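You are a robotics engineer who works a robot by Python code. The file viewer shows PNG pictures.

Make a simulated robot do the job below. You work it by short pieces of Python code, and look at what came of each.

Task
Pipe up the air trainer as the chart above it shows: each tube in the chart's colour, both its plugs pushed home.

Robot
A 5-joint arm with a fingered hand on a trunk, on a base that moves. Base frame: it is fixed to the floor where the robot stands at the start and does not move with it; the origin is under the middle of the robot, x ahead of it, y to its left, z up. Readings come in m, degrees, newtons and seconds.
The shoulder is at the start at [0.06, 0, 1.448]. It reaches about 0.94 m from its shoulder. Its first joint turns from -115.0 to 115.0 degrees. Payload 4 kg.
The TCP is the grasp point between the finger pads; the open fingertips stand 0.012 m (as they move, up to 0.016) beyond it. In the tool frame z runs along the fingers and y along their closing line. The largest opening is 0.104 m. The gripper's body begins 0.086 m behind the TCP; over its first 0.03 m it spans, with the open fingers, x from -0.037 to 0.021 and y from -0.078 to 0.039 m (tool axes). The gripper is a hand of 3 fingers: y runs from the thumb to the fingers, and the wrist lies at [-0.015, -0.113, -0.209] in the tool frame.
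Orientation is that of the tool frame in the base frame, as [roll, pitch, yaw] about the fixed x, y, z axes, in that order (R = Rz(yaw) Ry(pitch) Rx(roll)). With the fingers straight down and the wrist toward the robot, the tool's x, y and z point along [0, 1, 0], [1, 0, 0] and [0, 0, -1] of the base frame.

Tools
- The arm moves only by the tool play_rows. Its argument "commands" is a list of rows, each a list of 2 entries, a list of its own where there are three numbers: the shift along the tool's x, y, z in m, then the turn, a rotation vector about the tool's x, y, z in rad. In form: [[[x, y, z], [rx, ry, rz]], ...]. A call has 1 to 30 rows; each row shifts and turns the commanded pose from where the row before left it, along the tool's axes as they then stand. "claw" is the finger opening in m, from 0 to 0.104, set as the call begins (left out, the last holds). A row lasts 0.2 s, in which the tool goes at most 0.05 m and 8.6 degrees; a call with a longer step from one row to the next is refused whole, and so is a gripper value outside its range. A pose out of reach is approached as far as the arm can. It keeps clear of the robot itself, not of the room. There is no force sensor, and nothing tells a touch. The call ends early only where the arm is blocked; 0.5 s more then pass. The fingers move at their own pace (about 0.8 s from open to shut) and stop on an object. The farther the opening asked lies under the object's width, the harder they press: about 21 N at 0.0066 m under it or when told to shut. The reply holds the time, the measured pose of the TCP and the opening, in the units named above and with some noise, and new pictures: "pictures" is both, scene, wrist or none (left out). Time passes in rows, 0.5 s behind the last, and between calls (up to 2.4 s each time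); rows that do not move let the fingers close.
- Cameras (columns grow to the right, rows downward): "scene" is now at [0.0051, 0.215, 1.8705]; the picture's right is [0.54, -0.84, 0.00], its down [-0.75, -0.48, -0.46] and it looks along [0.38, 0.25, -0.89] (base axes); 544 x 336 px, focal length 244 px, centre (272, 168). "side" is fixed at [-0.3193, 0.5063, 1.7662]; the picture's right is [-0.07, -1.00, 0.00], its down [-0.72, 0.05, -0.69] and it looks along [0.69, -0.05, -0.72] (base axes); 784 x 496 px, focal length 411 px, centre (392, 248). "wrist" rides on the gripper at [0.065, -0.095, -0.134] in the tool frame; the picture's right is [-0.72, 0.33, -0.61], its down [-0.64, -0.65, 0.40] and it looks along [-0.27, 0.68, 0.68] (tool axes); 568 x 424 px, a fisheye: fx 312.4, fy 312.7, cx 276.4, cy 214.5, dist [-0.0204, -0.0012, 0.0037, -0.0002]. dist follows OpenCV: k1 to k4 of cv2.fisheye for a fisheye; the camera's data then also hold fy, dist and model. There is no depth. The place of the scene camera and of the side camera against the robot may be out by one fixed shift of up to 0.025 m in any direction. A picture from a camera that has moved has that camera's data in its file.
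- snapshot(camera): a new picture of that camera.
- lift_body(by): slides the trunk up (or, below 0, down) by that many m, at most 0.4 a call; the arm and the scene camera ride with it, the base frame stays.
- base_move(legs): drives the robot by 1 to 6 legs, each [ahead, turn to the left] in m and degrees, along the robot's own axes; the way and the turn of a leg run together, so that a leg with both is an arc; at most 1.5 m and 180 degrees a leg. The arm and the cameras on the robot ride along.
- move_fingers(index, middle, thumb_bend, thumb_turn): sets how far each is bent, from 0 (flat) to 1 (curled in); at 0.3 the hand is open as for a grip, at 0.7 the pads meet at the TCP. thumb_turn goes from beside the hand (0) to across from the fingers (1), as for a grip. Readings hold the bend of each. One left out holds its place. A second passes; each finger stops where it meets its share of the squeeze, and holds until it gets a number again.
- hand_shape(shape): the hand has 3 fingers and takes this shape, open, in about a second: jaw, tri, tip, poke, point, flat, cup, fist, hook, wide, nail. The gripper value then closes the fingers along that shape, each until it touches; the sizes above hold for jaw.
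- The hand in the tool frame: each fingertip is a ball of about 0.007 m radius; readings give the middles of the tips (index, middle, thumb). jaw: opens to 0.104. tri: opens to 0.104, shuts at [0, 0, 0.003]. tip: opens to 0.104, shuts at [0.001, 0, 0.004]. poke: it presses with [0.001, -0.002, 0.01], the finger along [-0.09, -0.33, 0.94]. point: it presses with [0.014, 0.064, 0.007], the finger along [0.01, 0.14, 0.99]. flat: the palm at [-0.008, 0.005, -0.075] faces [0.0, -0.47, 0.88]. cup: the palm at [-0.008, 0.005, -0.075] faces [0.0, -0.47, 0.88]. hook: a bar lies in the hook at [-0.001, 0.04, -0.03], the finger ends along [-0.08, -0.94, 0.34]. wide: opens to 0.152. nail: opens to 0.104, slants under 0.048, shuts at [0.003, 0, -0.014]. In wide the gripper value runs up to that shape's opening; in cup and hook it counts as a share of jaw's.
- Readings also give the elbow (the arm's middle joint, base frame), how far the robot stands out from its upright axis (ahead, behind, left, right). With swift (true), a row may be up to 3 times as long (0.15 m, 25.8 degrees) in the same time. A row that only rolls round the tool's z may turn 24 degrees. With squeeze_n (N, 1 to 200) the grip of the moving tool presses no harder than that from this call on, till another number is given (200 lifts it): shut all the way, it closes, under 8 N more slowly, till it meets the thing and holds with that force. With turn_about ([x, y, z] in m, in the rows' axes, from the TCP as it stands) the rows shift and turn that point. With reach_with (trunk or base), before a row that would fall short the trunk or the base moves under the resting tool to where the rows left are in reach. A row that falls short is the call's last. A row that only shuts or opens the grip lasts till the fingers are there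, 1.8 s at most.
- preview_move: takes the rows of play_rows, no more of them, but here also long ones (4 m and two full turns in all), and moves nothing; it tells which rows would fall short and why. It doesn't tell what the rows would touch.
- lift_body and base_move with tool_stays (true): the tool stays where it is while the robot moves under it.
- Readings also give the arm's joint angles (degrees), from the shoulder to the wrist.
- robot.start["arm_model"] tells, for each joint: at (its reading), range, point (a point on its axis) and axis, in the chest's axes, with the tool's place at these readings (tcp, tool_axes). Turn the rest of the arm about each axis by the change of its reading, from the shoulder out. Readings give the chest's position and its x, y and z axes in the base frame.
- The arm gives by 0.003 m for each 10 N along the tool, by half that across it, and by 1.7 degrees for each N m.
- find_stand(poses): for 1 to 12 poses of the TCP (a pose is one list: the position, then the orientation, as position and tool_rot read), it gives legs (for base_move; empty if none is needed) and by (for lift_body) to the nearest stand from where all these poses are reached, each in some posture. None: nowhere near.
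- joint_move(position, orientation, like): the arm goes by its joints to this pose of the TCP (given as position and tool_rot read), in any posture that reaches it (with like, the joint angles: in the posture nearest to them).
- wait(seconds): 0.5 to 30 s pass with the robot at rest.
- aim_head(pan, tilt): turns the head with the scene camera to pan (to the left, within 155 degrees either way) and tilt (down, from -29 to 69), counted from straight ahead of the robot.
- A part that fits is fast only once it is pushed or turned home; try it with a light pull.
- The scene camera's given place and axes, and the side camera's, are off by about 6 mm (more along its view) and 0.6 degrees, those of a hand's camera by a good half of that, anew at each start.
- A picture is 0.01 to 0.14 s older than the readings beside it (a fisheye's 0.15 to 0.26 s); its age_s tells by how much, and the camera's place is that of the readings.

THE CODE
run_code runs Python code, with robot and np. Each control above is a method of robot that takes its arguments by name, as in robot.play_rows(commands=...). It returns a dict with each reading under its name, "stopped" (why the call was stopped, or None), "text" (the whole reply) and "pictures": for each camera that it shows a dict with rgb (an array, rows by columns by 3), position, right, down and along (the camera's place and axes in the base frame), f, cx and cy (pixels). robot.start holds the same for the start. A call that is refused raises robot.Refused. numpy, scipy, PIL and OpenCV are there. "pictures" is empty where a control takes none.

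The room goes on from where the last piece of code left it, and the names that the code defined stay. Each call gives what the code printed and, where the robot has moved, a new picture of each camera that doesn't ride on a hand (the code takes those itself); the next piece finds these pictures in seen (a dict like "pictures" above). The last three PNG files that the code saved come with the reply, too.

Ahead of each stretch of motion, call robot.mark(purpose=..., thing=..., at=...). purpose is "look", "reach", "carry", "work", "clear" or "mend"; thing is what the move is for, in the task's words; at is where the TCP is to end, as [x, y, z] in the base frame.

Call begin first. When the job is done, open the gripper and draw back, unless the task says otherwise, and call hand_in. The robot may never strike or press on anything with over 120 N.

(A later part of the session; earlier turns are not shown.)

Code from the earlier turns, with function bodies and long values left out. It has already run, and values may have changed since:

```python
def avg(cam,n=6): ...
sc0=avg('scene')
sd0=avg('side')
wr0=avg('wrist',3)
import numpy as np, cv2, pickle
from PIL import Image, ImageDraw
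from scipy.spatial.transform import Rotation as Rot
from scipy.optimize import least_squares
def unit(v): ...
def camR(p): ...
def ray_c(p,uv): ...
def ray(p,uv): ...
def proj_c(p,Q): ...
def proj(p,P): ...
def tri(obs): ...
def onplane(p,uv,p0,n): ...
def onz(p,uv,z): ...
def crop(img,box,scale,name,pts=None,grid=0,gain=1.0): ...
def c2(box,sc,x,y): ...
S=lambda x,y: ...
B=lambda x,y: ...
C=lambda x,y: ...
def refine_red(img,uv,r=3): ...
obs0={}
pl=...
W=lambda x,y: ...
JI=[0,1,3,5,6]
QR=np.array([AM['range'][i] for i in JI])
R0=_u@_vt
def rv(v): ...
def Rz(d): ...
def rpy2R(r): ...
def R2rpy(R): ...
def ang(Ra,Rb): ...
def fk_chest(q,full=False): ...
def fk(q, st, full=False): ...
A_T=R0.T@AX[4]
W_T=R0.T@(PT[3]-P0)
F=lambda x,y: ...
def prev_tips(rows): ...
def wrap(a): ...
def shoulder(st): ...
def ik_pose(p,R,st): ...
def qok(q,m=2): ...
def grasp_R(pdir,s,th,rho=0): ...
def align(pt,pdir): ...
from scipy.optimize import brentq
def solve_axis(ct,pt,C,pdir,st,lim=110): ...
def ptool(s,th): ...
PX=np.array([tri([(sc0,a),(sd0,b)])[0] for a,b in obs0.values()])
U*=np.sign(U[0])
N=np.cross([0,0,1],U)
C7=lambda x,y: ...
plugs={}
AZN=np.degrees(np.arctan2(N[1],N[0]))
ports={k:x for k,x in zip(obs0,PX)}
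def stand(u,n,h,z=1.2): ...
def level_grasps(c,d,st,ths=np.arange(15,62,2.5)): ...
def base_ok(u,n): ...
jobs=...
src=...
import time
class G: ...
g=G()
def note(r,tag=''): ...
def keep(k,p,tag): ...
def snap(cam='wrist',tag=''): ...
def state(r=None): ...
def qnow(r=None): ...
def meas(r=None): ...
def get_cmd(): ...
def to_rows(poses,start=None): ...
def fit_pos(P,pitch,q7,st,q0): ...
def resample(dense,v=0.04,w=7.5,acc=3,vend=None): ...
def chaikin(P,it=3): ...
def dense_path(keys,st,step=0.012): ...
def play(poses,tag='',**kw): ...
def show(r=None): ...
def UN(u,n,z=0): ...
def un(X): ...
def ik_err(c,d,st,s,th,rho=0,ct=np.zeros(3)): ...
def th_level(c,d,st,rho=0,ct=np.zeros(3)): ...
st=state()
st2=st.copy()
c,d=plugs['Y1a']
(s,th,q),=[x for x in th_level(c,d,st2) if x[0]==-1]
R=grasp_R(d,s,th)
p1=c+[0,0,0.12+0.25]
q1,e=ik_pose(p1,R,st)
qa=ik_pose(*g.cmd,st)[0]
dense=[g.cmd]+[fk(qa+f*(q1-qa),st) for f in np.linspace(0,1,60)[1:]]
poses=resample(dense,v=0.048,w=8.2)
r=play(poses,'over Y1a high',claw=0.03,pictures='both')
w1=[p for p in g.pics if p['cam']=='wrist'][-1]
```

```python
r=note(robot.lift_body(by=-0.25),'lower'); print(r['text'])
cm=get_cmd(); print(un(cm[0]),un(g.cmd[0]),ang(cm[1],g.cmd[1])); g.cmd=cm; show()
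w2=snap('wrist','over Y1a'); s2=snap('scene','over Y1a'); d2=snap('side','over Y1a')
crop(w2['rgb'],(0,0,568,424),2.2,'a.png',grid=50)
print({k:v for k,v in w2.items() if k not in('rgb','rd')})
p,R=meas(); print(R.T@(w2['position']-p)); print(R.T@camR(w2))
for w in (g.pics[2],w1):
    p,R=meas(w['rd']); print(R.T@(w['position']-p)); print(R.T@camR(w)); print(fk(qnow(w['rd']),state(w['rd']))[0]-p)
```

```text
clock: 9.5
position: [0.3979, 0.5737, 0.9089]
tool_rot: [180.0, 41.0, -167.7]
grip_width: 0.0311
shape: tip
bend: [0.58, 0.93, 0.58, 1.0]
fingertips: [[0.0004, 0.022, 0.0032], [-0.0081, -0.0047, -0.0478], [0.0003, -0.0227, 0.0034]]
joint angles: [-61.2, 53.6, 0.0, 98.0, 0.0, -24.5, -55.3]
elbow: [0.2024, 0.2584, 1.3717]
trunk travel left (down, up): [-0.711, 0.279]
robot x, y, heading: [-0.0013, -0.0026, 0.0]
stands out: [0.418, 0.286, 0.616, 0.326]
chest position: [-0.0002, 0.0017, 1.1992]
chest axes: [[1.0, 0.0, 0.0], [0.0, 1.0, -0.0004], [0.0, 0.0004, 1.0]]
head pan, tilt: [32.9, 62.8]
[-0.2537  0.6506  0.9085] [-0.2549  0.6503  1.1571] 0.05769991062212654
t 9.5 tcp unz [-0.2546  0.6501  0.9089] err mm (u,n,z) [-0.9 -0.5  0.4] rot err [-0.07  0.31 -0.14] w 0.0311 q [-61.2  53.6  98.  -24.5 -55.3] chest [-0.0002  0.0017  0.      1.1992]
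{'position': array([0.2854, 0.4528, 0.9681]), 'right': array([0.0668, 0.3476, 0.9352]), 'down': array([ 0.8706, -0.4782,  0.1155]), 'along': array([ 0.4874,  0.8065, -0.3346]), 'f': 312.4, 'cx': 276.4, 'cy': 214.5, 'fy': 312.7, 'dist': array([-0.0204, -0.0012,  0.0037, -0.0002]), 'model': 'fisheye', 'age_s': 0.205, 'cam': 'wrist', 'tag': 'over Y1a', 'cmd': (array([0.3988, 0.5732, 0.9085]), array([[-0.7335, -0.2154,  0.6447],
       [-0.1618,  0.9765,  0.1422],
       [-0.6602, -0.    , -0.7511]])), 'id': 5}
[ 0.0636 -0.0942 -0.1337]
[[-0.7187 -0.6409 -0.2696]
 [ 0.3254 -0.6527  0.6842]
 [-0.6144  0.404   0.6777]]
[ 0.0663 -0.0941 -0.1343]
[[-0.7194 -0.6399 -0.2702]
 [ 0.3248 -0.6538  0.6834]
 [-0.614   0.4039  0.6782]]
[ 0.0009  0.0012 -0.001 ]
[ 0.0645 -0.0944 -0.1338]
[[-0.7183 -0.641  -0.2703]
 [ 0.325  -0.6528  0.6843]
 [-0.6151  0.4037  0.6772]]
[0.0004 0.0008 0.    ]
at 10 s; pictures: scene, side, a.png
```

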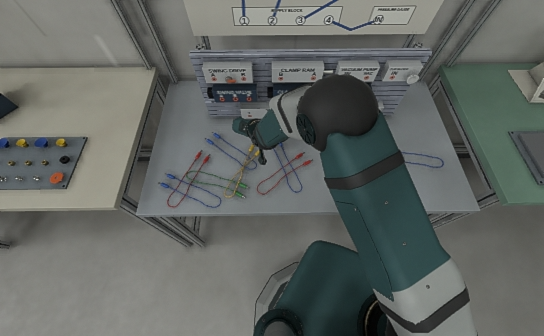

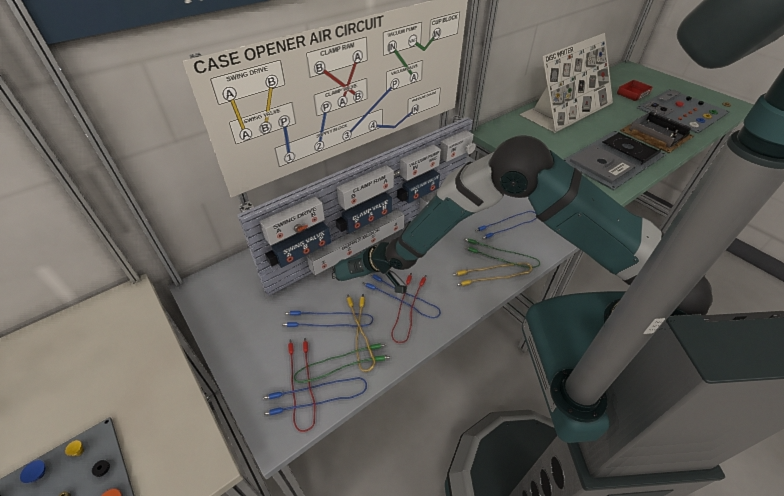

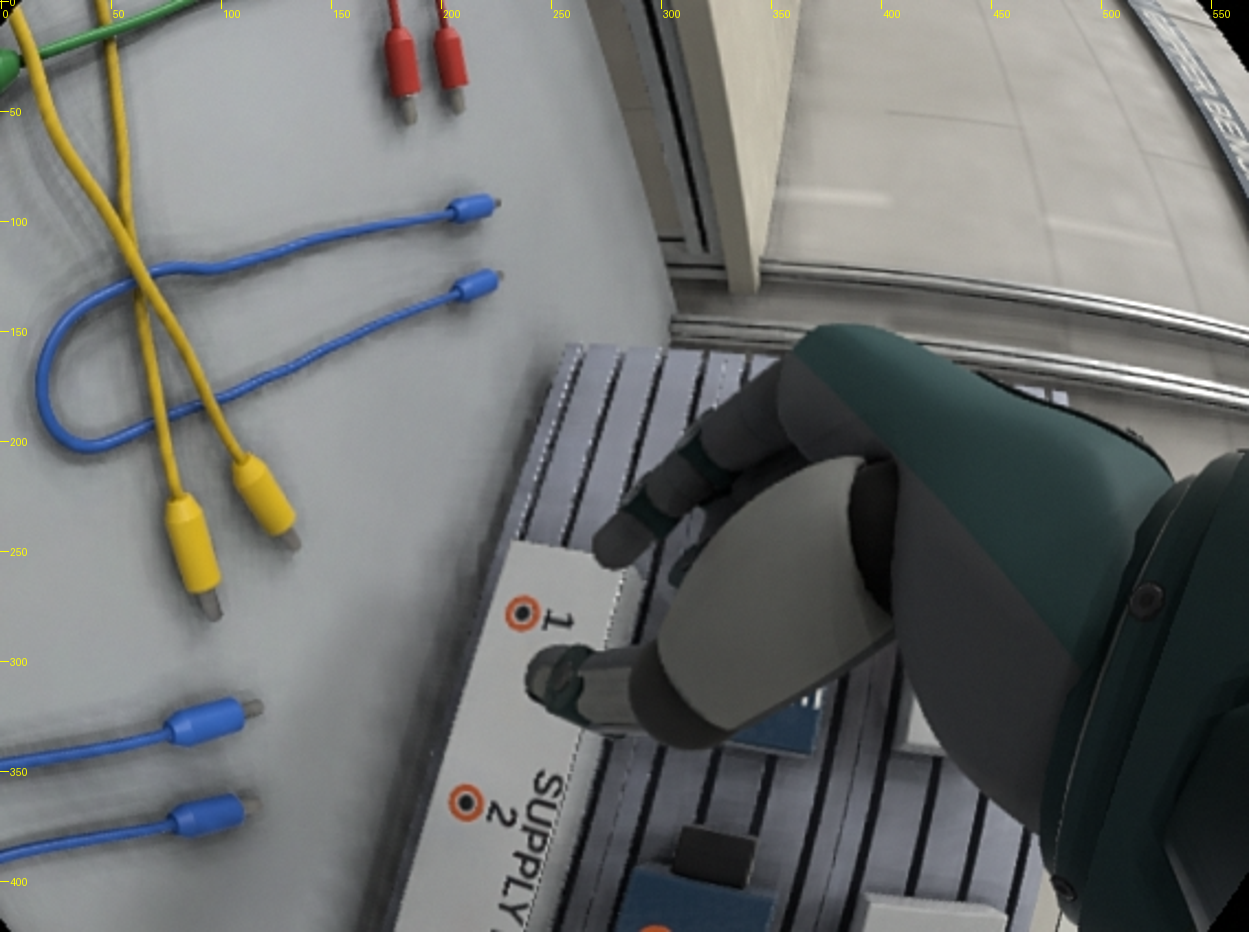

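```python
crop(w2['rgb'],(60,190,160,290),9,'a.png',grid=10)
crop(w2['rgb'],(190,225,310,385),6,'b.png',grid=10)
def rectify(p,C,ex,ey,half=0.02,res=0.00025):
    t=np.arange(-half,half+1e-9,res); X=C+t[None,:,None]*ex+t[::-1,None,None]*ey
    uv=proj(p,X).astype(np.float32)
    im=cv2.remap(np.asarray(p['rgb'],np.float32),uv[...,0],uv[...,1],cv2.INTER_CUBIC,borderMode=cv2.BORDER_CONSTANT)
    return im,t
Z=np.array([0,0,1.])
ims=[rectify(p,ports[k],U,Z,0.03)[0] for p,k in [(w2,'S1'),(w2,'S2'),(w1,'SD_A'),(w1,'SD_B'),(w1,'SV_B')]]
Image.fromarray(np.clip(np.hstack(ims),0,255).astype(np.uint8)).save('c.png')
```

```text
at 10 s; pictures: a.png, b.png, c.png
```

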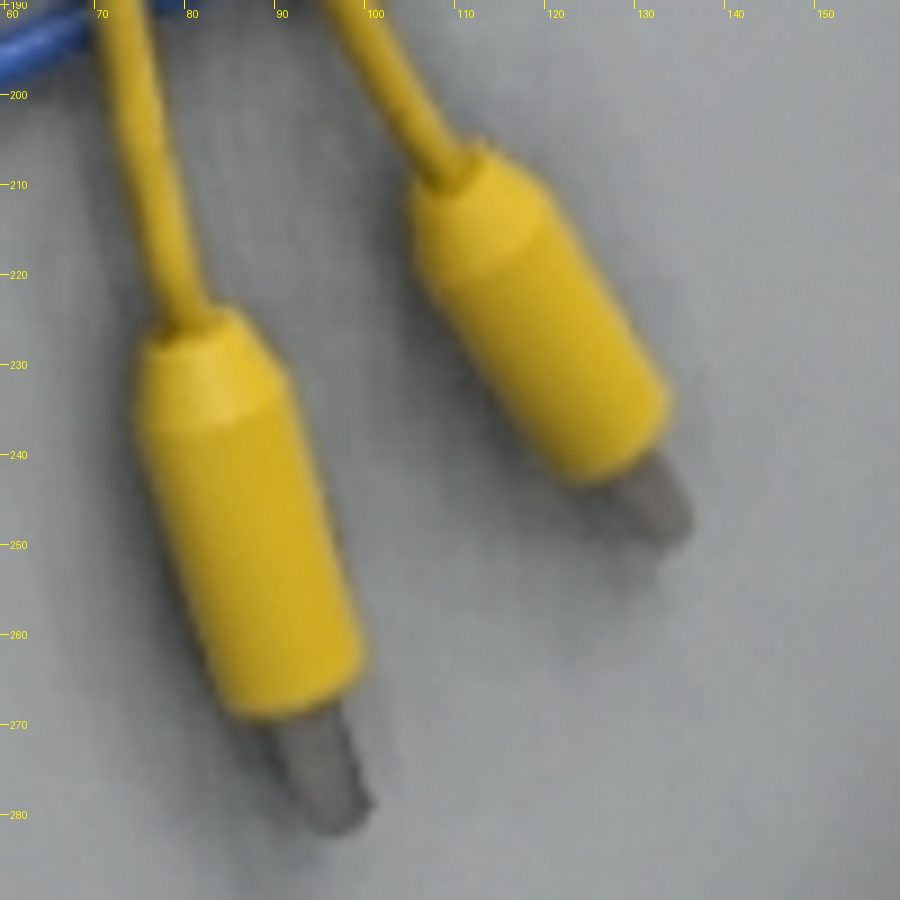

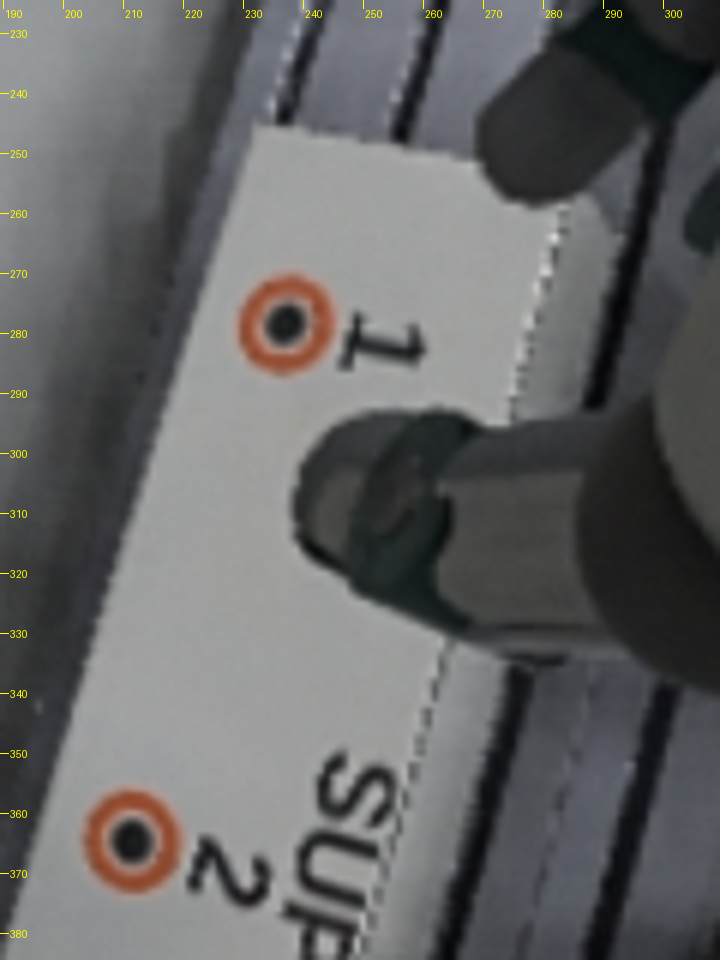

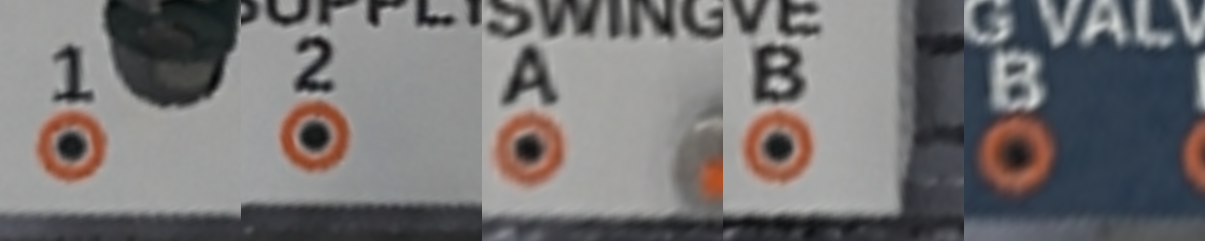

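```python
src=r'''
from scipy.ndimage import map_coordinates, gaussian_filter
from scipy.signal import fftconvolve
Z=np.array([0,0,1.])
CH={'Y':np.array([.5,.5,-1]),'B':np.array([-.7,-.3,1]),'R':np.array([1,-.5,-.5]),'G':np.array([-.5,1,-.5])}
def rectify(p,C,ex,ey,half=0.02,res=0.00025):
    t=np.arange(-half,half+1e-9,res); X=C+t[None,:,None]*ex+t[::-1,None,None]*ey
    uv=proj(p,X).astype(np.float32)
    im=cv2.remap(np.asarray(p['rgb'],np.float32),uv[...,0],uv[...,1],cv2.INTER_CUBIC,borderMode=cv2.BORDER_CONSTANT)
    return im,t
def find_port(p,C,search=0.006):
    """ring centre near C on the panel plane: (point, pixel, score)"""
    res=0.00025; im,t=rectify(p,C,U,Z,search+0.012,res)
    s=im[...,0]-(im[...,1]+im[...,2])/2
    k=np.arange(-48,49)*res; rr=np.hypot(k[:,None],k[None,:])
    T=gaussian_filter(((rr>0.0055)&(rr<0.0085)).astype(np.float32),3)
    m=cv2.matchTemplate(s.astype(np.float32),T,cv2.TM_CCOEFF_NORMED)
    i,j=np.unravel_index(m.argmax(),m.shape); sc=m[i,j]; di=dj=0
    if 0<i<m.shape[0]-1 and 0<j<m.shape[1]-1:
        di=.5*(m[i-1,j]-m[i+1,j])/(m[i-1,j]-2*sc+m[i+1,j]); dj=.5*(m[i,j-1]-m[i,j+1])/(m[i,j-1]-2*sc+m[i,j+1])
    else: sc=0
    X=C+U*(t[0]+(j+dj+48)*res)+Z*(t[-1]-(i+di+48)*res)
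    return X,proj(p,X),float(sc)
SH=np.array([0.007,0.025,0.007,0.0038])   # radius, barrel length, cone length, rear radius; origin: middle of the barrel
def plug_hull(p,c,d,sh=None,n=28):
    r,L,lc,r2=SH if sh is None else sh
    e1=unit(np.cross(d,c-p['position'])); e2=np.cross(d,e1); a=np.arange(n)*2*np.pi/n
    ring=np.outer(np.cos(a),e1)+np.outer(np.sin(a),e2)
    P=np.vstack([c+d*L/2+r*ring,c-d*L/2+r*ring,c-d*(L/2+lc)+r2*ring]); uv=proj(p,P)
    return uv[cv2.convexHull(uv.astype(np.float32),returnPoints=False).ravel()]
def poly_sd(H,Q):
    E=np.roll(H,-1,0)-H; Nn=np.c_[E[:,1],-E[:,0]]; Nn/=np.linalg.norm(Nn,axis=1)[:,None]+1e-12
    if np.mean(((H-H.mean(0))*Nn).sum(1))<0: Nn=-Nn
    return (Q@Nn.T-(H*Nn).sum(1)).max(1)
def hull_samples(H,step=1.0):
    Hc=np.vstack([H,H[:1]]); s=np.r_[0,np.linalg.norm(np.diff(Hc,axis=0),axis=1).cumsum()]
    t=np.arange(0,s[-1],step); f=lambda t:np.c_[np.interp(t%s[-1],s,Hc[:,0]),np.interp(t%s[-1],s,Hc[:,1])]
    Q=f(t); T=f(t+.7)-f(t-.7); Nn=np.c_[T[:,1],-T[:,0]]; Nn/=np.linalg.norm(Nn,axis=1)[:,None]
    if np.mean(((Q-Q.mean(0))*Nn).sum(1))<0: Nn=-Nn
    return Q,Nn
def plug_edges(p,col,c,d,rng=3.0,mask=None):
    S=np.asarray(p['rgb'],float)@CH[col]; H=plug_hull(p,c,d); Q,Nn=hull_samples(H)
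    t=np.arange(-rng-2.5,rng+2.51,0.25); X=Q[:,None]+t[None,:,None]*Nn[:,None]
    V=map_coordinates(S,[X[...,1],X[...,0]],order=1,cval=np.nan); out=[]
    for v,q,n in zip(V,Q,Nn):
        if np.isnan(v).any(): continue
        dv=v[6:-14]-v[14:-6]; i=dv.argmax()+10
        a,b=v[i-8],v[i+8]
        if a-b<18 or b>0.45*a+8: continue
        w=v[i-8:i+9]; e=t[i-8]+0.25*(np.clip((w-b)/(a-b),0,1).sum()-.5); x=q+e*n
        if mask is not None and mask[int(round(x[1])),int(round(x[0]))]: continue
        out.append(x)
    return np.array(out).reshape(-1,2)
def blob(p,col,uv,rad,thr=25):
    """centre of the thickest patch of that colour near uv"""
    S=np.asarray(p['rgb'],float)@CH[col]; M=(S>thr).astype(np.uint8); D=cv2.distanceTransform(M,cv2.DIST_L2,5); D=gaussian_filter(D,1.5)
    yy,xx=np.mgrid[:S.shape[0],:S.shape[1]]; dist=np.hypot(xx-uv[0],yy-uv[1]); W=D*(dist<rad)*(1-.3*dist/rad)
    i,j=np.unravel_index(W.argmax(),W.shape); lab=cv2.connectedComponents((D>0.6*D[i,j]).astype(np.uint8))[1]; m=lab==lab[i,j]
    return np.array([(xx*D)[m].sum(),(yy*D)[m].sum()])/D[m].sum()
def azd(az,el=0):
    a,e=np.radians(az),np.radians(el); return (N*np.cos(a)-U*np.sin(a))*np.cos(e)+Z*np.sin(e)
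def daz(d): return np.degrees(np.arctan2(-d@U,d@N))
def fit_flat(p,col,c,d,z,recentre=0):
    """plug lying on the table, axis at height z"""
    c=np.array([c[0],c[1],z]); az=daz(d)
    if recentre:
        uv=blob(p,col,proj(p,c),recentre); c=onz(p,uv,z)+d*0.002
    x=np.array([c[0],c[1],az])
    for rng in(5,3,2,1.5):
        E=plug_edges(p,col,np.array([x[0],x[1],z]),azd(x[2]),rng)
        if len(E)<8: return None
        f=lambda x:poly_sd(plug_hull(p,np.array([x[0],x[1],z]),azd(x[2])),E)
        x=least_squares(f,x,x_scale=[1e-3,1e-3,3],loss='soft_l1',f_scale=0.4,diff_step=None).x
    r=f(x); return np.array([x[0],x[1],z]),azd(x[2]),E,np.sqrt(np.mean(np.minimum(r**2,1)))
def outline(im,box,sc,H,col=(255,0,255)):
    d=ImageDraw.Draw(im); P=[((u+.5-box[0])*sc,(v+.5-box[1])*sc) for u,v in H]; d.line(P+P[:1],fill=col)
def cor(p,e=None):
    """picture with the calibrated mount"""
    e=g.cal[p['cam']] if e is None else e; R=camR(p); q=dict(p); q['position']=p['position']+R@e[:3]; R=R@rv(e[3:6])
    q['right'],q['down'],q['along']=R.T; return q
'''
open('lib4.py','w').write(src); exec(src)
sc0=g.pics[0]; sd0=g.pics[1]; wr0=g.pics[2]
PO=[]
for p in (w1,w2,s2):
    for k,X in ports.items():
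        X0=X+(np.array(-0.012*U-0.005*Z) if p['cam']=='wrist' else 0)
        uv=proj(p,X0); h,w=p['rgb'].shape[:2]
        if not(8<uv[0]<w-8 and 8<uv[1]<h-8): continue
        Xf,uv,sc=find_port(p,X0,0.012)
        if sc>0.55: print(p['id'],k,np.round(1e3*un(Xf-X),1),round(sc,2)); PO.append((p['id'],k,uv,sc))
for k,X in ports.items():
    for p in (sc0,sd0):
        Xf,uv,sc=find_port(p,onplane(p,obs0[k][0 if p is sc0 else 1],X,N),0.008); 
        PO.append((p['id'],k,uv,sc))
print([(a,k,round(s,2)) for a,k,uv,s in PO if a<2])
PE=[]
im=crop(w2['rgb'],(0,0,300,424),3,None)
for p,ks in [(w2,['Y1a','Y1b','B1a','B1b','R1a','R1b','B3a','B3b']),(w1,['B1a','B1b','R1a','R1b','Y1a']),(wr0,['B4a','B4b'])]:
    for k in ks:
        c,d=plugs[k]; c=c-0.012*U*(p is not wr0)
        r=fit_flat(p,k[0],c,d,0.782,recentre=10 if p is not w2 else 14)
        if r is None: print(k,'none'); continue
        print(p['id'],k,un(r[0]),round(daz(r[1]),1),len(r[2]),round(r[3],2)); PE.append((p['id'],k,r))
        if p is w2: outline(im,(0,0),3,plug_hull(p,r[0],r[1]))
im.save('a.png')
```

```text
4 SD_A [-18.3   0.   -7. ] 0.91
4 SD_B [-16.3   0.   -6.5] 0.94
4 CR_B [-14.4   0.   -5.5] 0.95
4 SV_A [-18.5   0.   -8.3] 0.82
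4 SV_B [-17.    0.   -8.3] 0.85
4 SV_P [-16.2   0.   -7.8] 0.86
4 CV_P [-14.2   0.   -7.3] 0.87
4 CV_A [-14.5  -0.   -6.1] 0.86
4 CV_B [-13.5   0.   -6.1] 0.84
4 S1 [-16.4   0.   -9.7] 0.81
4 S2 [-15.6   0.   -7.4] 0.82
4 S3 [-15.3   0.   -6.1] 0.81
4 S4 [-13.5   0.   -8.2] 0.78
5 S1 [-12.3   0.   -6.3] 0.97
5 S2 [-11.7   0.   -3.9] 0.97
[(0, 'SD_A', 0.45), (1, 'SD_A', 0.62), (0, 'SD_B', 0.48), (1, 'SD_B', 0.63), (0, 'CR_B', 0.48), (1, 'CR_B', 0.54), (0, 'CR_A', 0.44), (1, 'CR_A', 0.54), (0, 'VP_IN', 0.47), (1, 'VP_IN', 0.54), (0, 'VP_VAC', 0.45), (1, 'VP_VAC', 0.51), (0, 'CB_IN', 0.46), (1, 'CB_IN', 0.5), (0, 'SV_A', 0.47), (1, 'SV_A', 0.57), (0, 'SV_B', 0.45), (1, 'SV_B', 0.55), (0, 'SV_P', 0.46), (1, 'SV_P', 0.54), (0, 'CV_P', 0.41), (1, 'CV_P', 0.54), (0, 'CV_A', 0.41), (1, 'CV_A', 0.52), (0, 'CV_B', 0.46), (1, 'CV_B', 0.51), (0, 'VV_P', 0.47), (1, 'VV_P', 0.5), (0, 'VV_A', 0.44), (1, 'VV_A', 0.49), (0, 'S1', 0.44), (1, 'S1', 0.53), (0, 'S2', 0.47), (1, 'S2', 0.5), (0, 'S3', 0.45), (1, 'S3', 0.5), (0, 'S4', 0.39), (1, 'S4', 0.5), (0, 'PG_IN', 0.4), (1, 'PG_IN', 0.45)]
5 Y1a [-0.2663  0.6514  0.782 ] -16.8 101 0.81
5 Y1b [-0.2376  0.6301  0.782 ] -39.2 115 0.82
5 B1a [-0.4166  0.715   0.782 ] 51.6 60 0.8
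5 B1b [-0.4423  0.6844  0.782 ] 53.3 60 0.82
5 R1a [-0.4807  0.62    0.782 ] -28.7 77 0.7
5 R1b [-0.447   0.6003  0.782 ] -28.6 84 0.7
5 B3a [-0.1839  0.6626  0.782 ] 23.3 96 0.82
5 B3b [-0.1482  0.6761  0.782 ] 14.7 91 0.82
4 B1a [-0.418   0.7104  0.782 ] 56.9 48 0.68
4 B1b [-0.4433  0.6804  0.782 ] 51.6 48 0.71
4 R1a [-0.4805  0.6169  0.782 ] -27.8 54 0.62
4 R1b [-0.4473  0.5971  0.782 ] -26.4 54 0.62
4 Y1a [-0.2693  0.6475  0.782 ] -16.1 49 0.59
2 B4a [0.2754 0.6312 0.782 ] 77.9 48 0.65
2 B4b [0.2682 0.5911 0.782 ] 77.7 51 0.71
at 10 s; pictures: a.png
```

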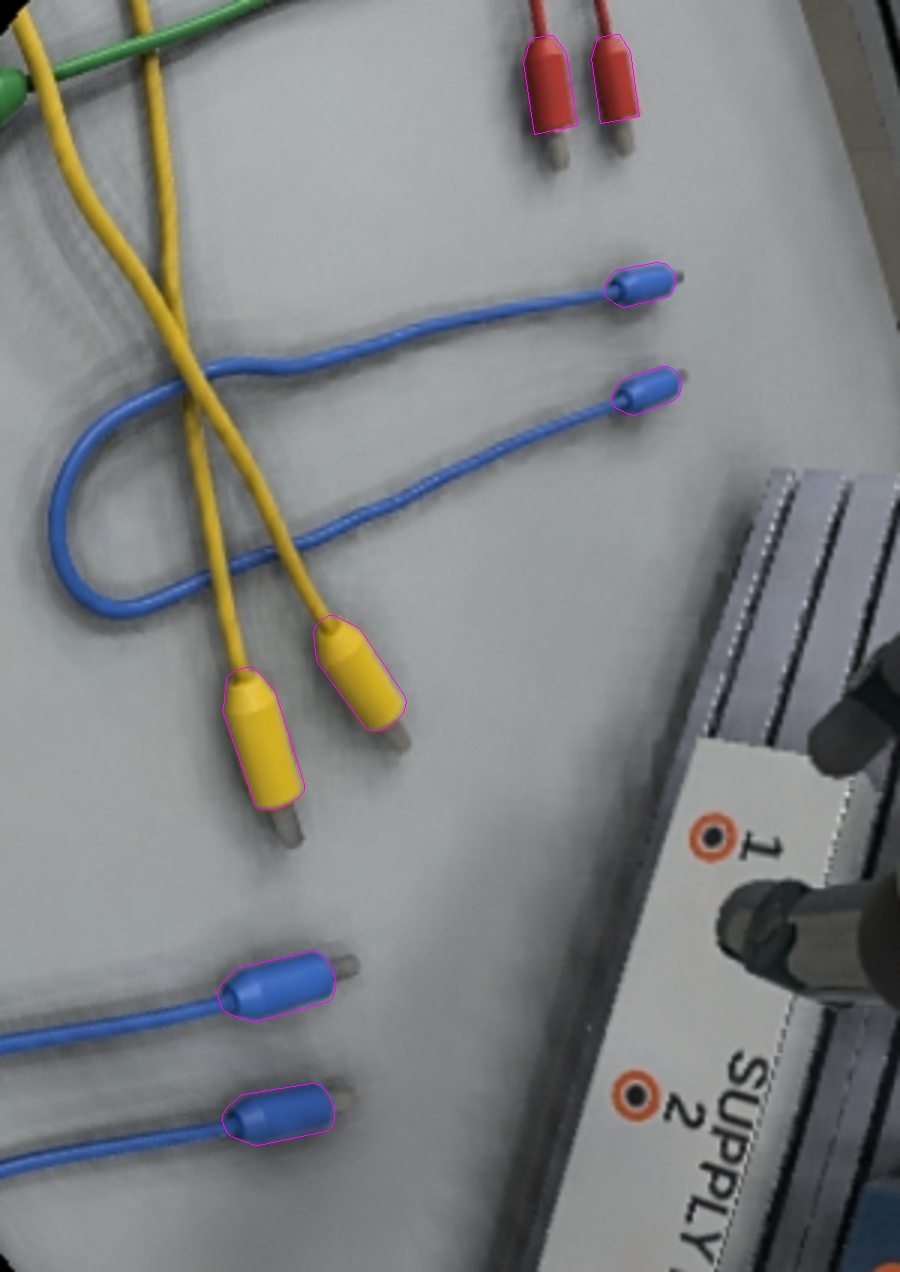

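```python
PN=list(ports); ROW={k:(2 if k[:2] in('SD','CR','VP','CB') else 1 if k[:2] in('SV','CV','VV') else 0) for k in PN}
KN=list(plugs)
def body_centroid(p,col,uv):
    S=np.asarray(p['rgb'],float)@CH[col]; u0,v0=np.round(uv).astype(int); r=7 if p['cam']=='side' else 4
    w=S[v0-r:v0+r+1,u0-r:u0+r+1]; w=gaussian_filter(w,1.0 if r==7 else .7); w=np.clip(w-0.55*w[r-2:r+3,r-2:r+3].max(),0,None)
    yy,xx=np.mgrid[v0-r:v0+r+1,u0-r:u0+r+1]; return np.array([(w*xx).sum(),(w*yy).sum()])/w.sum()
PC=[(i,k,body_centroid(g.pics[i],k[0],pl[k][i])) for k in KN for i in(0,1)]
wid=[2,4,5]
def unpack(x):
    D={}; i=0
    for nme,n in [('wrist',6),('scene',6),('side',6),('pan',2),('rows',3),('pu',20),('zt',1),('sh',4),('pl',60),('pic',6*len(wid))]:
        D[nme]=x[i:i+n]; i+=n
    return D
def portX(D,k):
    a=D['pan'][0]; n=np.array([np.cos(a),np.sin(a),0]); u=np.array([np.sin(a),-np.cos(a),0])
    return u*D['pu'][PN.index(k)]+n*D['pan'][1]+Z*D['rows'][ROW[k]]
def resid(x,parts=False):
    D=unpack(x); P={}
    for i in [0,1]+wid:
        p=g.pics[i]; e=D[p['cam']].copy()
        if i in wid: e=e+D['pic'].reshape(-1,6)[wid.index(i)]
        P[i]=cor(p,e)
    r1=np.concatenate([(proj(P[i],portX(D,k))-uv)/(0.15 if i in wid else 0.25) for i,k,uv,s in PO])
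    PLs=D['pl'].reshape(-1,3); G_=lambda k:(np.array([*PLs[KN.index(k),:2],D['zt'][0]]),azd(np.degrees(PLs[KN.index(k),2])))
    r2=np.concatenate([poly_sd(plug_hull(P[i],*G_(k),D['sh']),r[2])/1.0 for i,k,r in PE])
    r3=np.concatenate([(proj(P[i],G_(k)[0]-0.002*G_(k)[1])-uv)/0.4 for i,k,uv in PC])
    r4=np.r_[D['wrist']/np.repeat([0.003,0.005],3),D['scene']/np.repeat([0.015,0.01],3),D['side']/np.repeat([0.015,0.01],3),D['pic']/np.tile(np.repeat([0.0005,0.001],3),len(wid)),
       [(np.degrees(PLs[j,2])-daz(plugs[k][1]))/4 for j,k in enumerate(KN)],(D['rows'][0]+D['rows'][2]-2*D['rows'][1])/0.0005]
    return (r1,r2,r3,r4) if parts else np.r_[r1,r2,r3,r4]
x0=np.r_[np.zeros(18),np.radians(AZN),0.772,0.833,0.928,1.023,[ports[k]@U-0.014 for k in PN],0.782,0.0063,0.025,0.007,0.0035,np.ravel([[*(plugs[k][0]-0.012*U)[:2],np.radians(daz(plugs[k][1]))] for k in KN]),np.zeros(6*len(wid))]
t=time.time(); sol=least_squares(resid,x0,x_scale=0.001,loss='soft_l1',max_nfev=40); D=unpack(sol.x); print(time.time()-t,sol.cost)
sd=unpack(np.sqrt(np.diag(np.linalg.inv(sol.jac.T@sol.jac))))
for k in ('wrist','scene','side','pan','rows','pu','zt','sh','pic'): print(k,D[k],'+-',sd[k])
print([np.sqrt(np.mean(r**2)) for r in resid(sol.x,True)], np.degrees(D['pan'][0]))
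for e in (np.zeros(6),D['wrist']):
    for w in (wr0,w2):
        wc=cor(w,e); p,R=meas(w['rd']); print(proj(wc,p+(R@np.array(w['rd']['fingertips']).T).T).ravel())
```

```text
81.78125476837158 58.0416410733609
wrist [-0.0021 -0.0009 -0.0031 -0.0038 -0.0016 -0.0028] +- [0.0032 0.0015 0.003  0.0048 0.0023 0.0025]
scene [-0.0106  0.013   0.0023  0.0102 -0.002  -0.0037] +- [0.0051 0.0057 0.0049 0.0047 0.0042 0.0046]
side [ 0.0003  0.0175 -0.0065  0.002   0.0007 -0.0064] +- [0.0047 0.0044 0.0047 0.0031 0.004  0.004 ]
pan [0.5902 0.7647] +- [0.0053 0.0026]
rows [0.8361 0.9313 1.0265] +- [0.004  0.0039 0.0039]
pu [-0.3766 -0.2763 -0.151  -0.0412  0.0689  0.139   0.2259 -0.3668 -0.3166 -0.2664 -0.1462 -0.0961 -0.046   0.079   0.1491 -0.2717 -0.1815 -0.0913
 -0.0011  0.1592] +- [0.003  0.0029 0.0028 0.0029 0.003  0.0031 0.0032 0.003  0.003  0.0029 0.0029 0.0029 0.0029 0.0031 0.0032 0.003  0.0029 0.0029 0.003  0.0032]
zt [0.7851] +- [0.0041]
sh [0.006  0.0238 0.0061 0.0037] +- [0.     0.0004 0.0004 0.0002]
pic [ 0.     -0.     -0.      0.0001 -0.0001  0.0001 -0.0001  0.0013 -0.0001 -0.001  -0.0005 -0.0006  0.     -0.001   0.0001  0.0006  0.0005  0.0004] +- [0.0005 0.0005 0.0005 0.001  0.001  0.001  0.0005 0.0014 0.0005 0.0014 0.001  0.0011 0.0005 0.0013 0.0005 0.0012 0.0011 0.001 ]
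[np.float64(0.31152336094069694), np.float64(0.22482662614557447), np.float64(1.1758904425498389), np.float64(0.6005493006728208)] 33.81398968413649
[289.4581 205.8699 306.0133 220.871  223.9882 370.6828]
[274.893  247.3601 337.6884 263.4971 246.9625 308.1177]
[292.7761 206.1242 308.969  220.9236 229.3264 368.2294]
[278.6839 247.0707 341.0631 263.2537 251.606  306.8062]
at 10 s; pictures: none, as the robot has not moved
```

```python
g.cal={k:D[k].copy() for k in('wrist','scene','side')}
def sphere_outline(p,c,r):
    v=unit(c-p['position']); e1=unit(np.cross(v,Z)); e2=np.cross(v,e1); a=np.linspace(0,2*np.pi,40)
    return proj(p,c+r*(np.outer(np.cos(a),e1)+np.outer(np.sin(a),e2)))
ims=[]
for w,idx in ((wr0,0),(wr0,1),(wr0,2),(w2,0),(w2,2),(w1,2)):
    wc=cor(w); p,R=meas(w['rd']); c=p+R@np.array(w['rd']['fingertips'][idx]); uv=proj(wc,c); box=[int(uv[0])-22,int(uv[1])-22,int(uv[0])+23,int(uv[1])+23]
    im=crop(w['rgb'],box,10,None,grid=10,gain=1.6); outline(im,box,10,sphere_outline(wc,c,0.007)); ims.append(np.array(im))
Image.fromarray(np.vstack([np.hstack(ims[:3]),np.hstack(ims[3:])])).save('a.png')
```

```text
at 10 s; pictures: a.png
```

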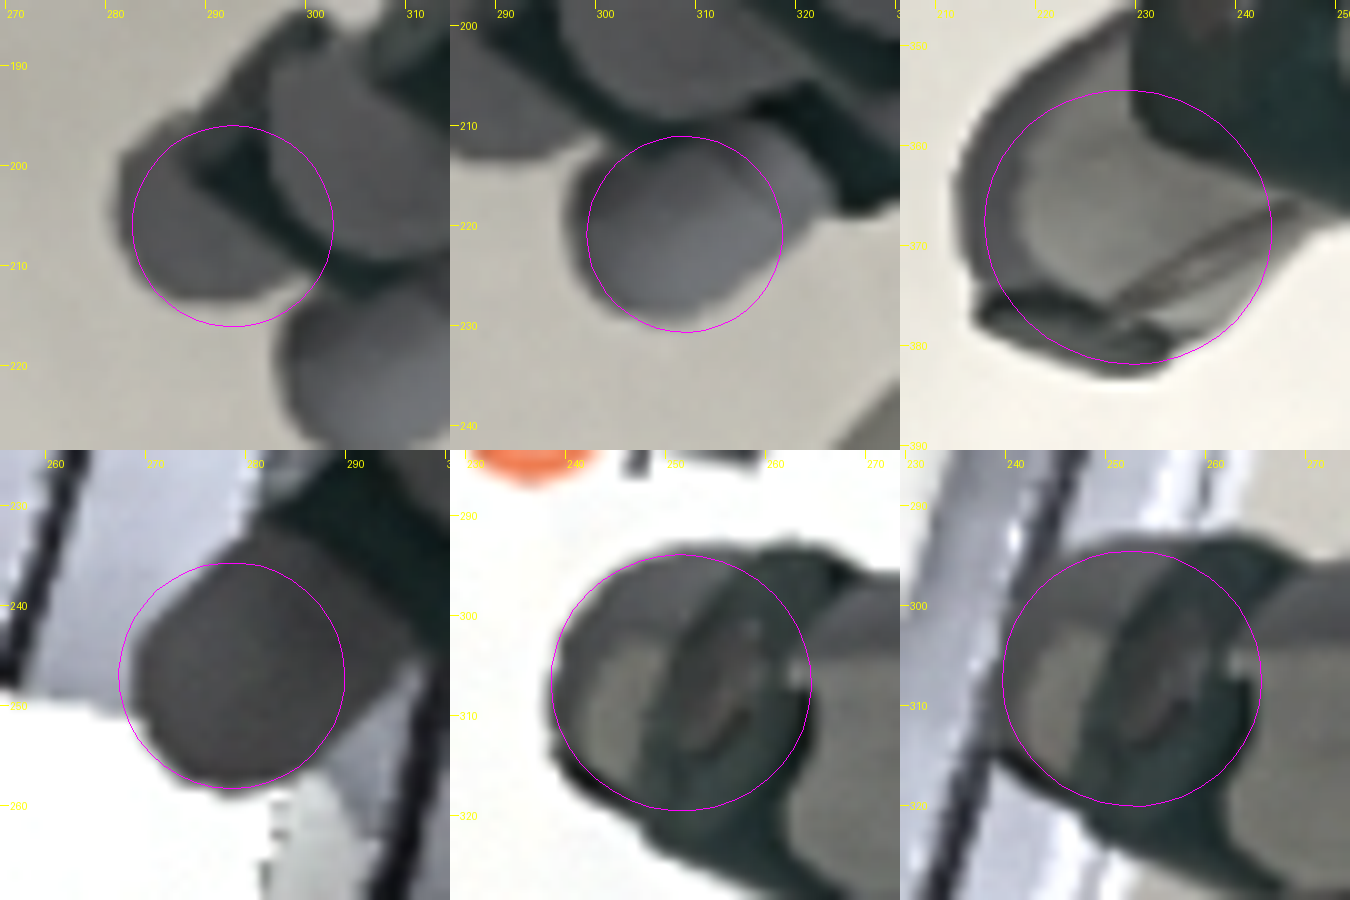

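```python
SH[:]=[0.006,0.024,0.006,0.0037]
a=D['pan'][0]; N=np.array([np.cos(a),np.sin(a),0]); U=np.array([np.sin(a),-np.cos(a),0]); AZN=np.degrees(a)
ports={k:portX(D,k) for k in PN}; g.zp=float(D['zt'][0])
PLs=D['pl'].reshape(-1,3); plugs={k:(np.array([*PLs[j,:2],g.zp]),azd(np.degrees(PLs[j,2]))) for j,k in enumerate(KN)}
src=r'''
M_POS=np.array([0.0648,-0.0942,-0.1339]); _m=np.array([[-0.7188,-0.6406,-0.2700],[0.3251,-0.6531,0.6840],[-0.6145,0.4039,0.6777]]); _u,_s,_vt=np.linalg.svd(_m); M_R=_u@_vt
CT=np.array([0.0005,0,0.0035])
def tool_of(w):
    R=camR(w)@M_R.T; return w['position']-R@M_POS,R
def hand_pts(op=0.03):
    """(points in the tool frame, radii) standing in for the hand"""
    h=op/2+0.007
    P=[([0,h,.0035],.007),([0,-h,.0035],.007),([0,h+.012,-.02],.009),([0,-h-.012,-.02],.010),([0.003,h+.022,-.045],.011),([0,-h-.018,-.045],.016),([-.012,.05,-.05],.012),([-.018,.035,-.03],.010)]
    for x in(-.022,.006):
        for y,z in[(.035,-.07),(.02,-.1),(-.03,-.075),(-.06,-.1)]: P.append(([x,y,z],.016))
    P+=[([-.015,-.055,-.13],.045),([-.015,-.085,-.17],.042),(list(W_T),.05),([.068,-.097,-.138],.022),([.04,-.095,-.15],.015)]
    return np.array([p for p,_ in P],float),np.array([r for _,r in P])
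def clearance(p,R,op=0.03,skip=2):
    P,r=hand_pts(op); X=(p+P@R.T)[skip:]; r=r[skip:]; u,n,z=X@U,X@N,X[:,2]
    tab=z-r-(g.zp-0.006); n0=ports['S1']@N
    pan=np.sqrt(np.maximum(n0-n,0)**2+np.maximum(z-1.10,0)**2+np.maximum(np.abs(u+0.065)-0.40,0)**2)-r
    pan=np.minimum(pan,n0+0.10-n-r)
    return round(tab.min(),3),int(tab.argmin())+skip,round(pan.min(),3),int(pan.argmin())+skip
def path_clear(poses,op=0.03):
    C=np.array([clearance(p,R,op) for p,R in poses]); return 'min clearance table %.3f panel %.3f'%(C[:,0].min(),C[:,2].min())
def grasp_pose(c,d,st,s,back=0.003,rho=0,dz=0.0012,flip=None):
    C=c-back*d+Z*dz
    L=[x for x in th_level(C,d,st,rho,CT) if x[0]==s]
    if not L: raise RuntimeError('no level grasp')
    s,th,q=L[0]; R=grasp_R(d,s,th,rho); return C-R@CT,R,th,q
def up(pose,h): return pose[0]+Z*h,pose[1]
def lastpic(cam='wrist'): return [p for p in g.pics if p['cam']==cam][-1]
'''
open('lib5.py','w').write(src); exec(src)
r=fit_flat(cor(w2),'Y',*plugs['Y1a'],g.zp); print(un(r[0]),daz(r[1]),r[3]); c,d=r[:2]
st=state()
p,R,th,q=grasp_pose(c,d,st,-1); print(th,q,clearance(p,R))
for k in('SV_A','SD_A'):
    o=solve_axis(CT,ptool(-1,th),ports[k]-0.015*N,N,st)[0]; print(o[0],o[3],clearance(o[1],o[2],0.012))
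poses=resample(dense_path([g.cmd,up((p,R),0.04)],st),v=0.025); print(len(poses),path_clear(poses))
r=play(poses,'over Y1a 4cm',claw=0.025,pictures='none'); show()
robot.wait(seconds=0.5)
w3=snap('wrist','Y1a 4cm'); print(1e3*un(tool_of(w3)[0]-g.cmd[0]),np.degrees(Rot.from_matrix(tool_of(w3)[1]@g.cmd[1].T).as_rotvec()))
im=crop(w3['rgb'],(0,0,568,424),2.2,None,grid=50)
for k in ('Y1a','Y1b','B1a','B1b'): outline(im,(0,0),2.2,plug_hull(cor(w3),*plugs[k]))
im.save('a.png')
```

```text
[-0.2634  0.6443  0.7851] -19.331808852295907 0.17838815738918795
42.8239544032059 [-62.4302  70.9642  89.448  -34.5541 -57.0062] (np.float64(0.015), 3, np.float64(0.11), 7)
-21.835546132762055 [-65.9304  73.7382  43.689   22.7109 -79.8802] (np.float64(0.15), 2, np.float64(0.014), 7)
-21.26705356824259 [-66.5022  65.9309  43.1373  30.7652 -79.1337] (np.float64(0.246), 2, np.float64(0.014), 7)
6 min clearance table 0.055 panel 0.099
t 11.0 tcp unz [-0.2667  0.6428  0.8284] err mm (u,n,z) [-1.6  3.3 -0.8] rot err [-0.1   0.1   0.05] w 0.0264 q [-62.4  65.1  92.9 -32.2 -57. ] chest [-0.0003  0.0016  0.      1.1991]
[-1.0833  2.7947  0.8193] [-0.1344  0.0402  0.0927]
at 12 s; pictures: scene, side, a.png
```

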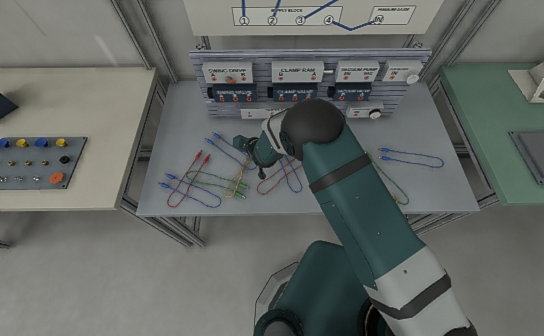

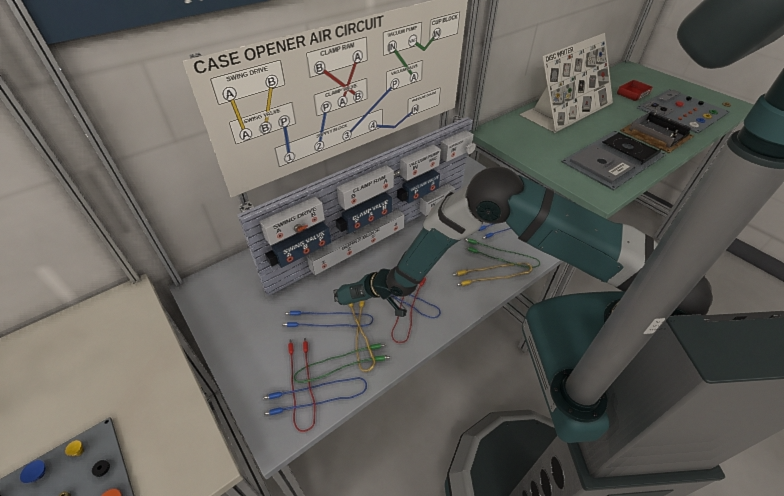

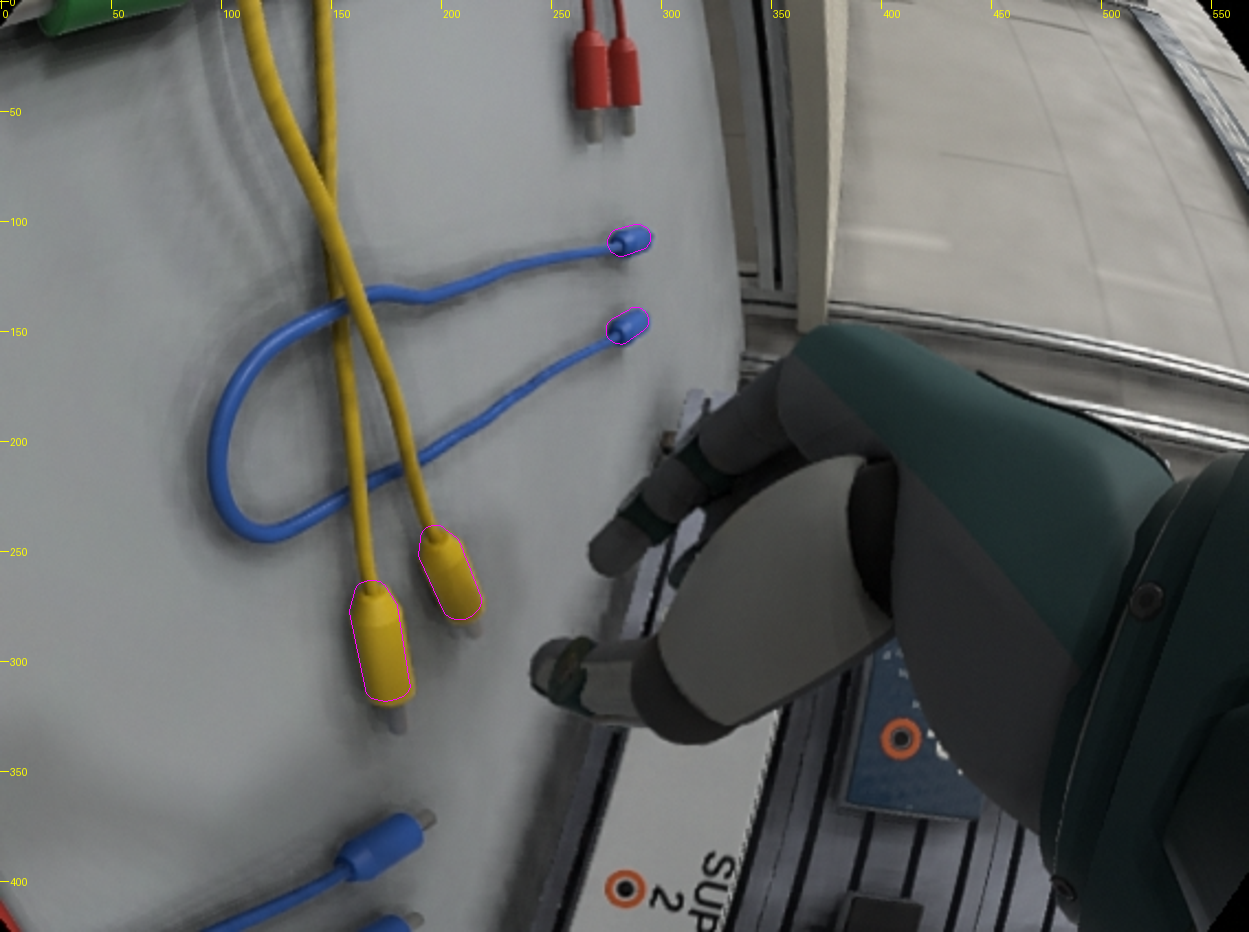

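```python
cm=get_cmd(); print(1e3*un(cm[0]-g.cmd[0]),np.degrees(Rot.from_matrix(cm[1]@g.cmd[1].T).as_rotvec()))
print(ik_pose(*g.cmd,state()), qnow(), 1e3*un(fk(qnow(),state())[0]-g.cmd[0]))
for w in (wr0,w1,w2,w3):
    p,R=tool_of(w); pm,Rm=meas(w['rd']); pf,Rf=fk(qnow(w['rd']),state(w['rd']))
    print('read-cam',1e3*(pm-p),np.degrees(Rot.from_matrix(Rm@R.T).as_rotvec()),'fk-cam',1e3*(pf-p),np.degrees(Rot.from_matrix(Rf@R.T).as_rotvec()))
print(g.log[-1][1])
```

```text
[-0.4521 -0.0307 -0.1834] [0.0031 0.0075 0.0067]
(array([-62.4252,  64.8424,  93.762 , -32.7463, -57.0092]), np.float64(0.004037628784804165)) [-62.4  65.1  92.9 -32.2 -57. ] [-1.6193  3.6949  0.6178]
read-cam [-0.7884 -1.2424 -0.371 ] [-0.0411 -0.0055  0.0444] fk-cam [ 0.1381 -0.091  -1.3567] [-0.0764  0.0069 -0.0391]
read-cam [-0.2716  0.0709 -0.2373] [-0.0165  0.035  -0.025 ] fk-cam [ 0.1013  0.8923 -0.1906] [ 0.0034 -0.0019 -0.0611]
read-cam [-0.9856 -0.3038 -0.6121] [ 0.0167 -0.0048 -0.0257] fk-cam [-0.7758  0.6388 -0.9613] [ 0.0012  0.0121 -0.0877]
read-cam [ 0.1558  0.6947 -1.6665] [ 0.0321  0.0613 -0.0428] fk-cam [ 0.4496  0.9462 -0.2014] [ 0.1975 -0.0673 -0.1263]
{'stopped': None, 'clock': 11.0, 'position': [0.3857, 0.5793, 0.8284], 'tool_rot': [-179.9, 42.7, -165.4], 'grip_width': 0.0264, 'shape': 'tip', 'bend': [0.6, 0.93, 0.61, 1.0], 'fingertips': [[-0.0002, 0.0183, 0.004], [-0.0081, -0.0047, -0.0478], [-0.0002, -0.0194, 0.0032]], 'joint angles': [-62.4, 65.1, 0.0, 92.9, 0.0, -32.2, -57.0], 'elbow': [0.2126, 0.2846, 1.3068], "joints allow a turn about the tool's z of": [0.0, 0.0], 'trunk travel left (down, up)': [-0.711, 0.279], 'robot x, y, heading': [-0.0013, -0.0026, 0.0], 'stands out': [0.406, 0.286, 0.617, 0.326], 'chest position': [-0.0003, 0.0016, 1.1991], 'chest axes': [[1.0, 0.0, 0.0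], [0.0, 1.0, -0.0003], [0.0, 0.0003, 1.0]], 'head pan, tilt': [32.9, 62.8]}
at 12 s; pictures: scene, side
```

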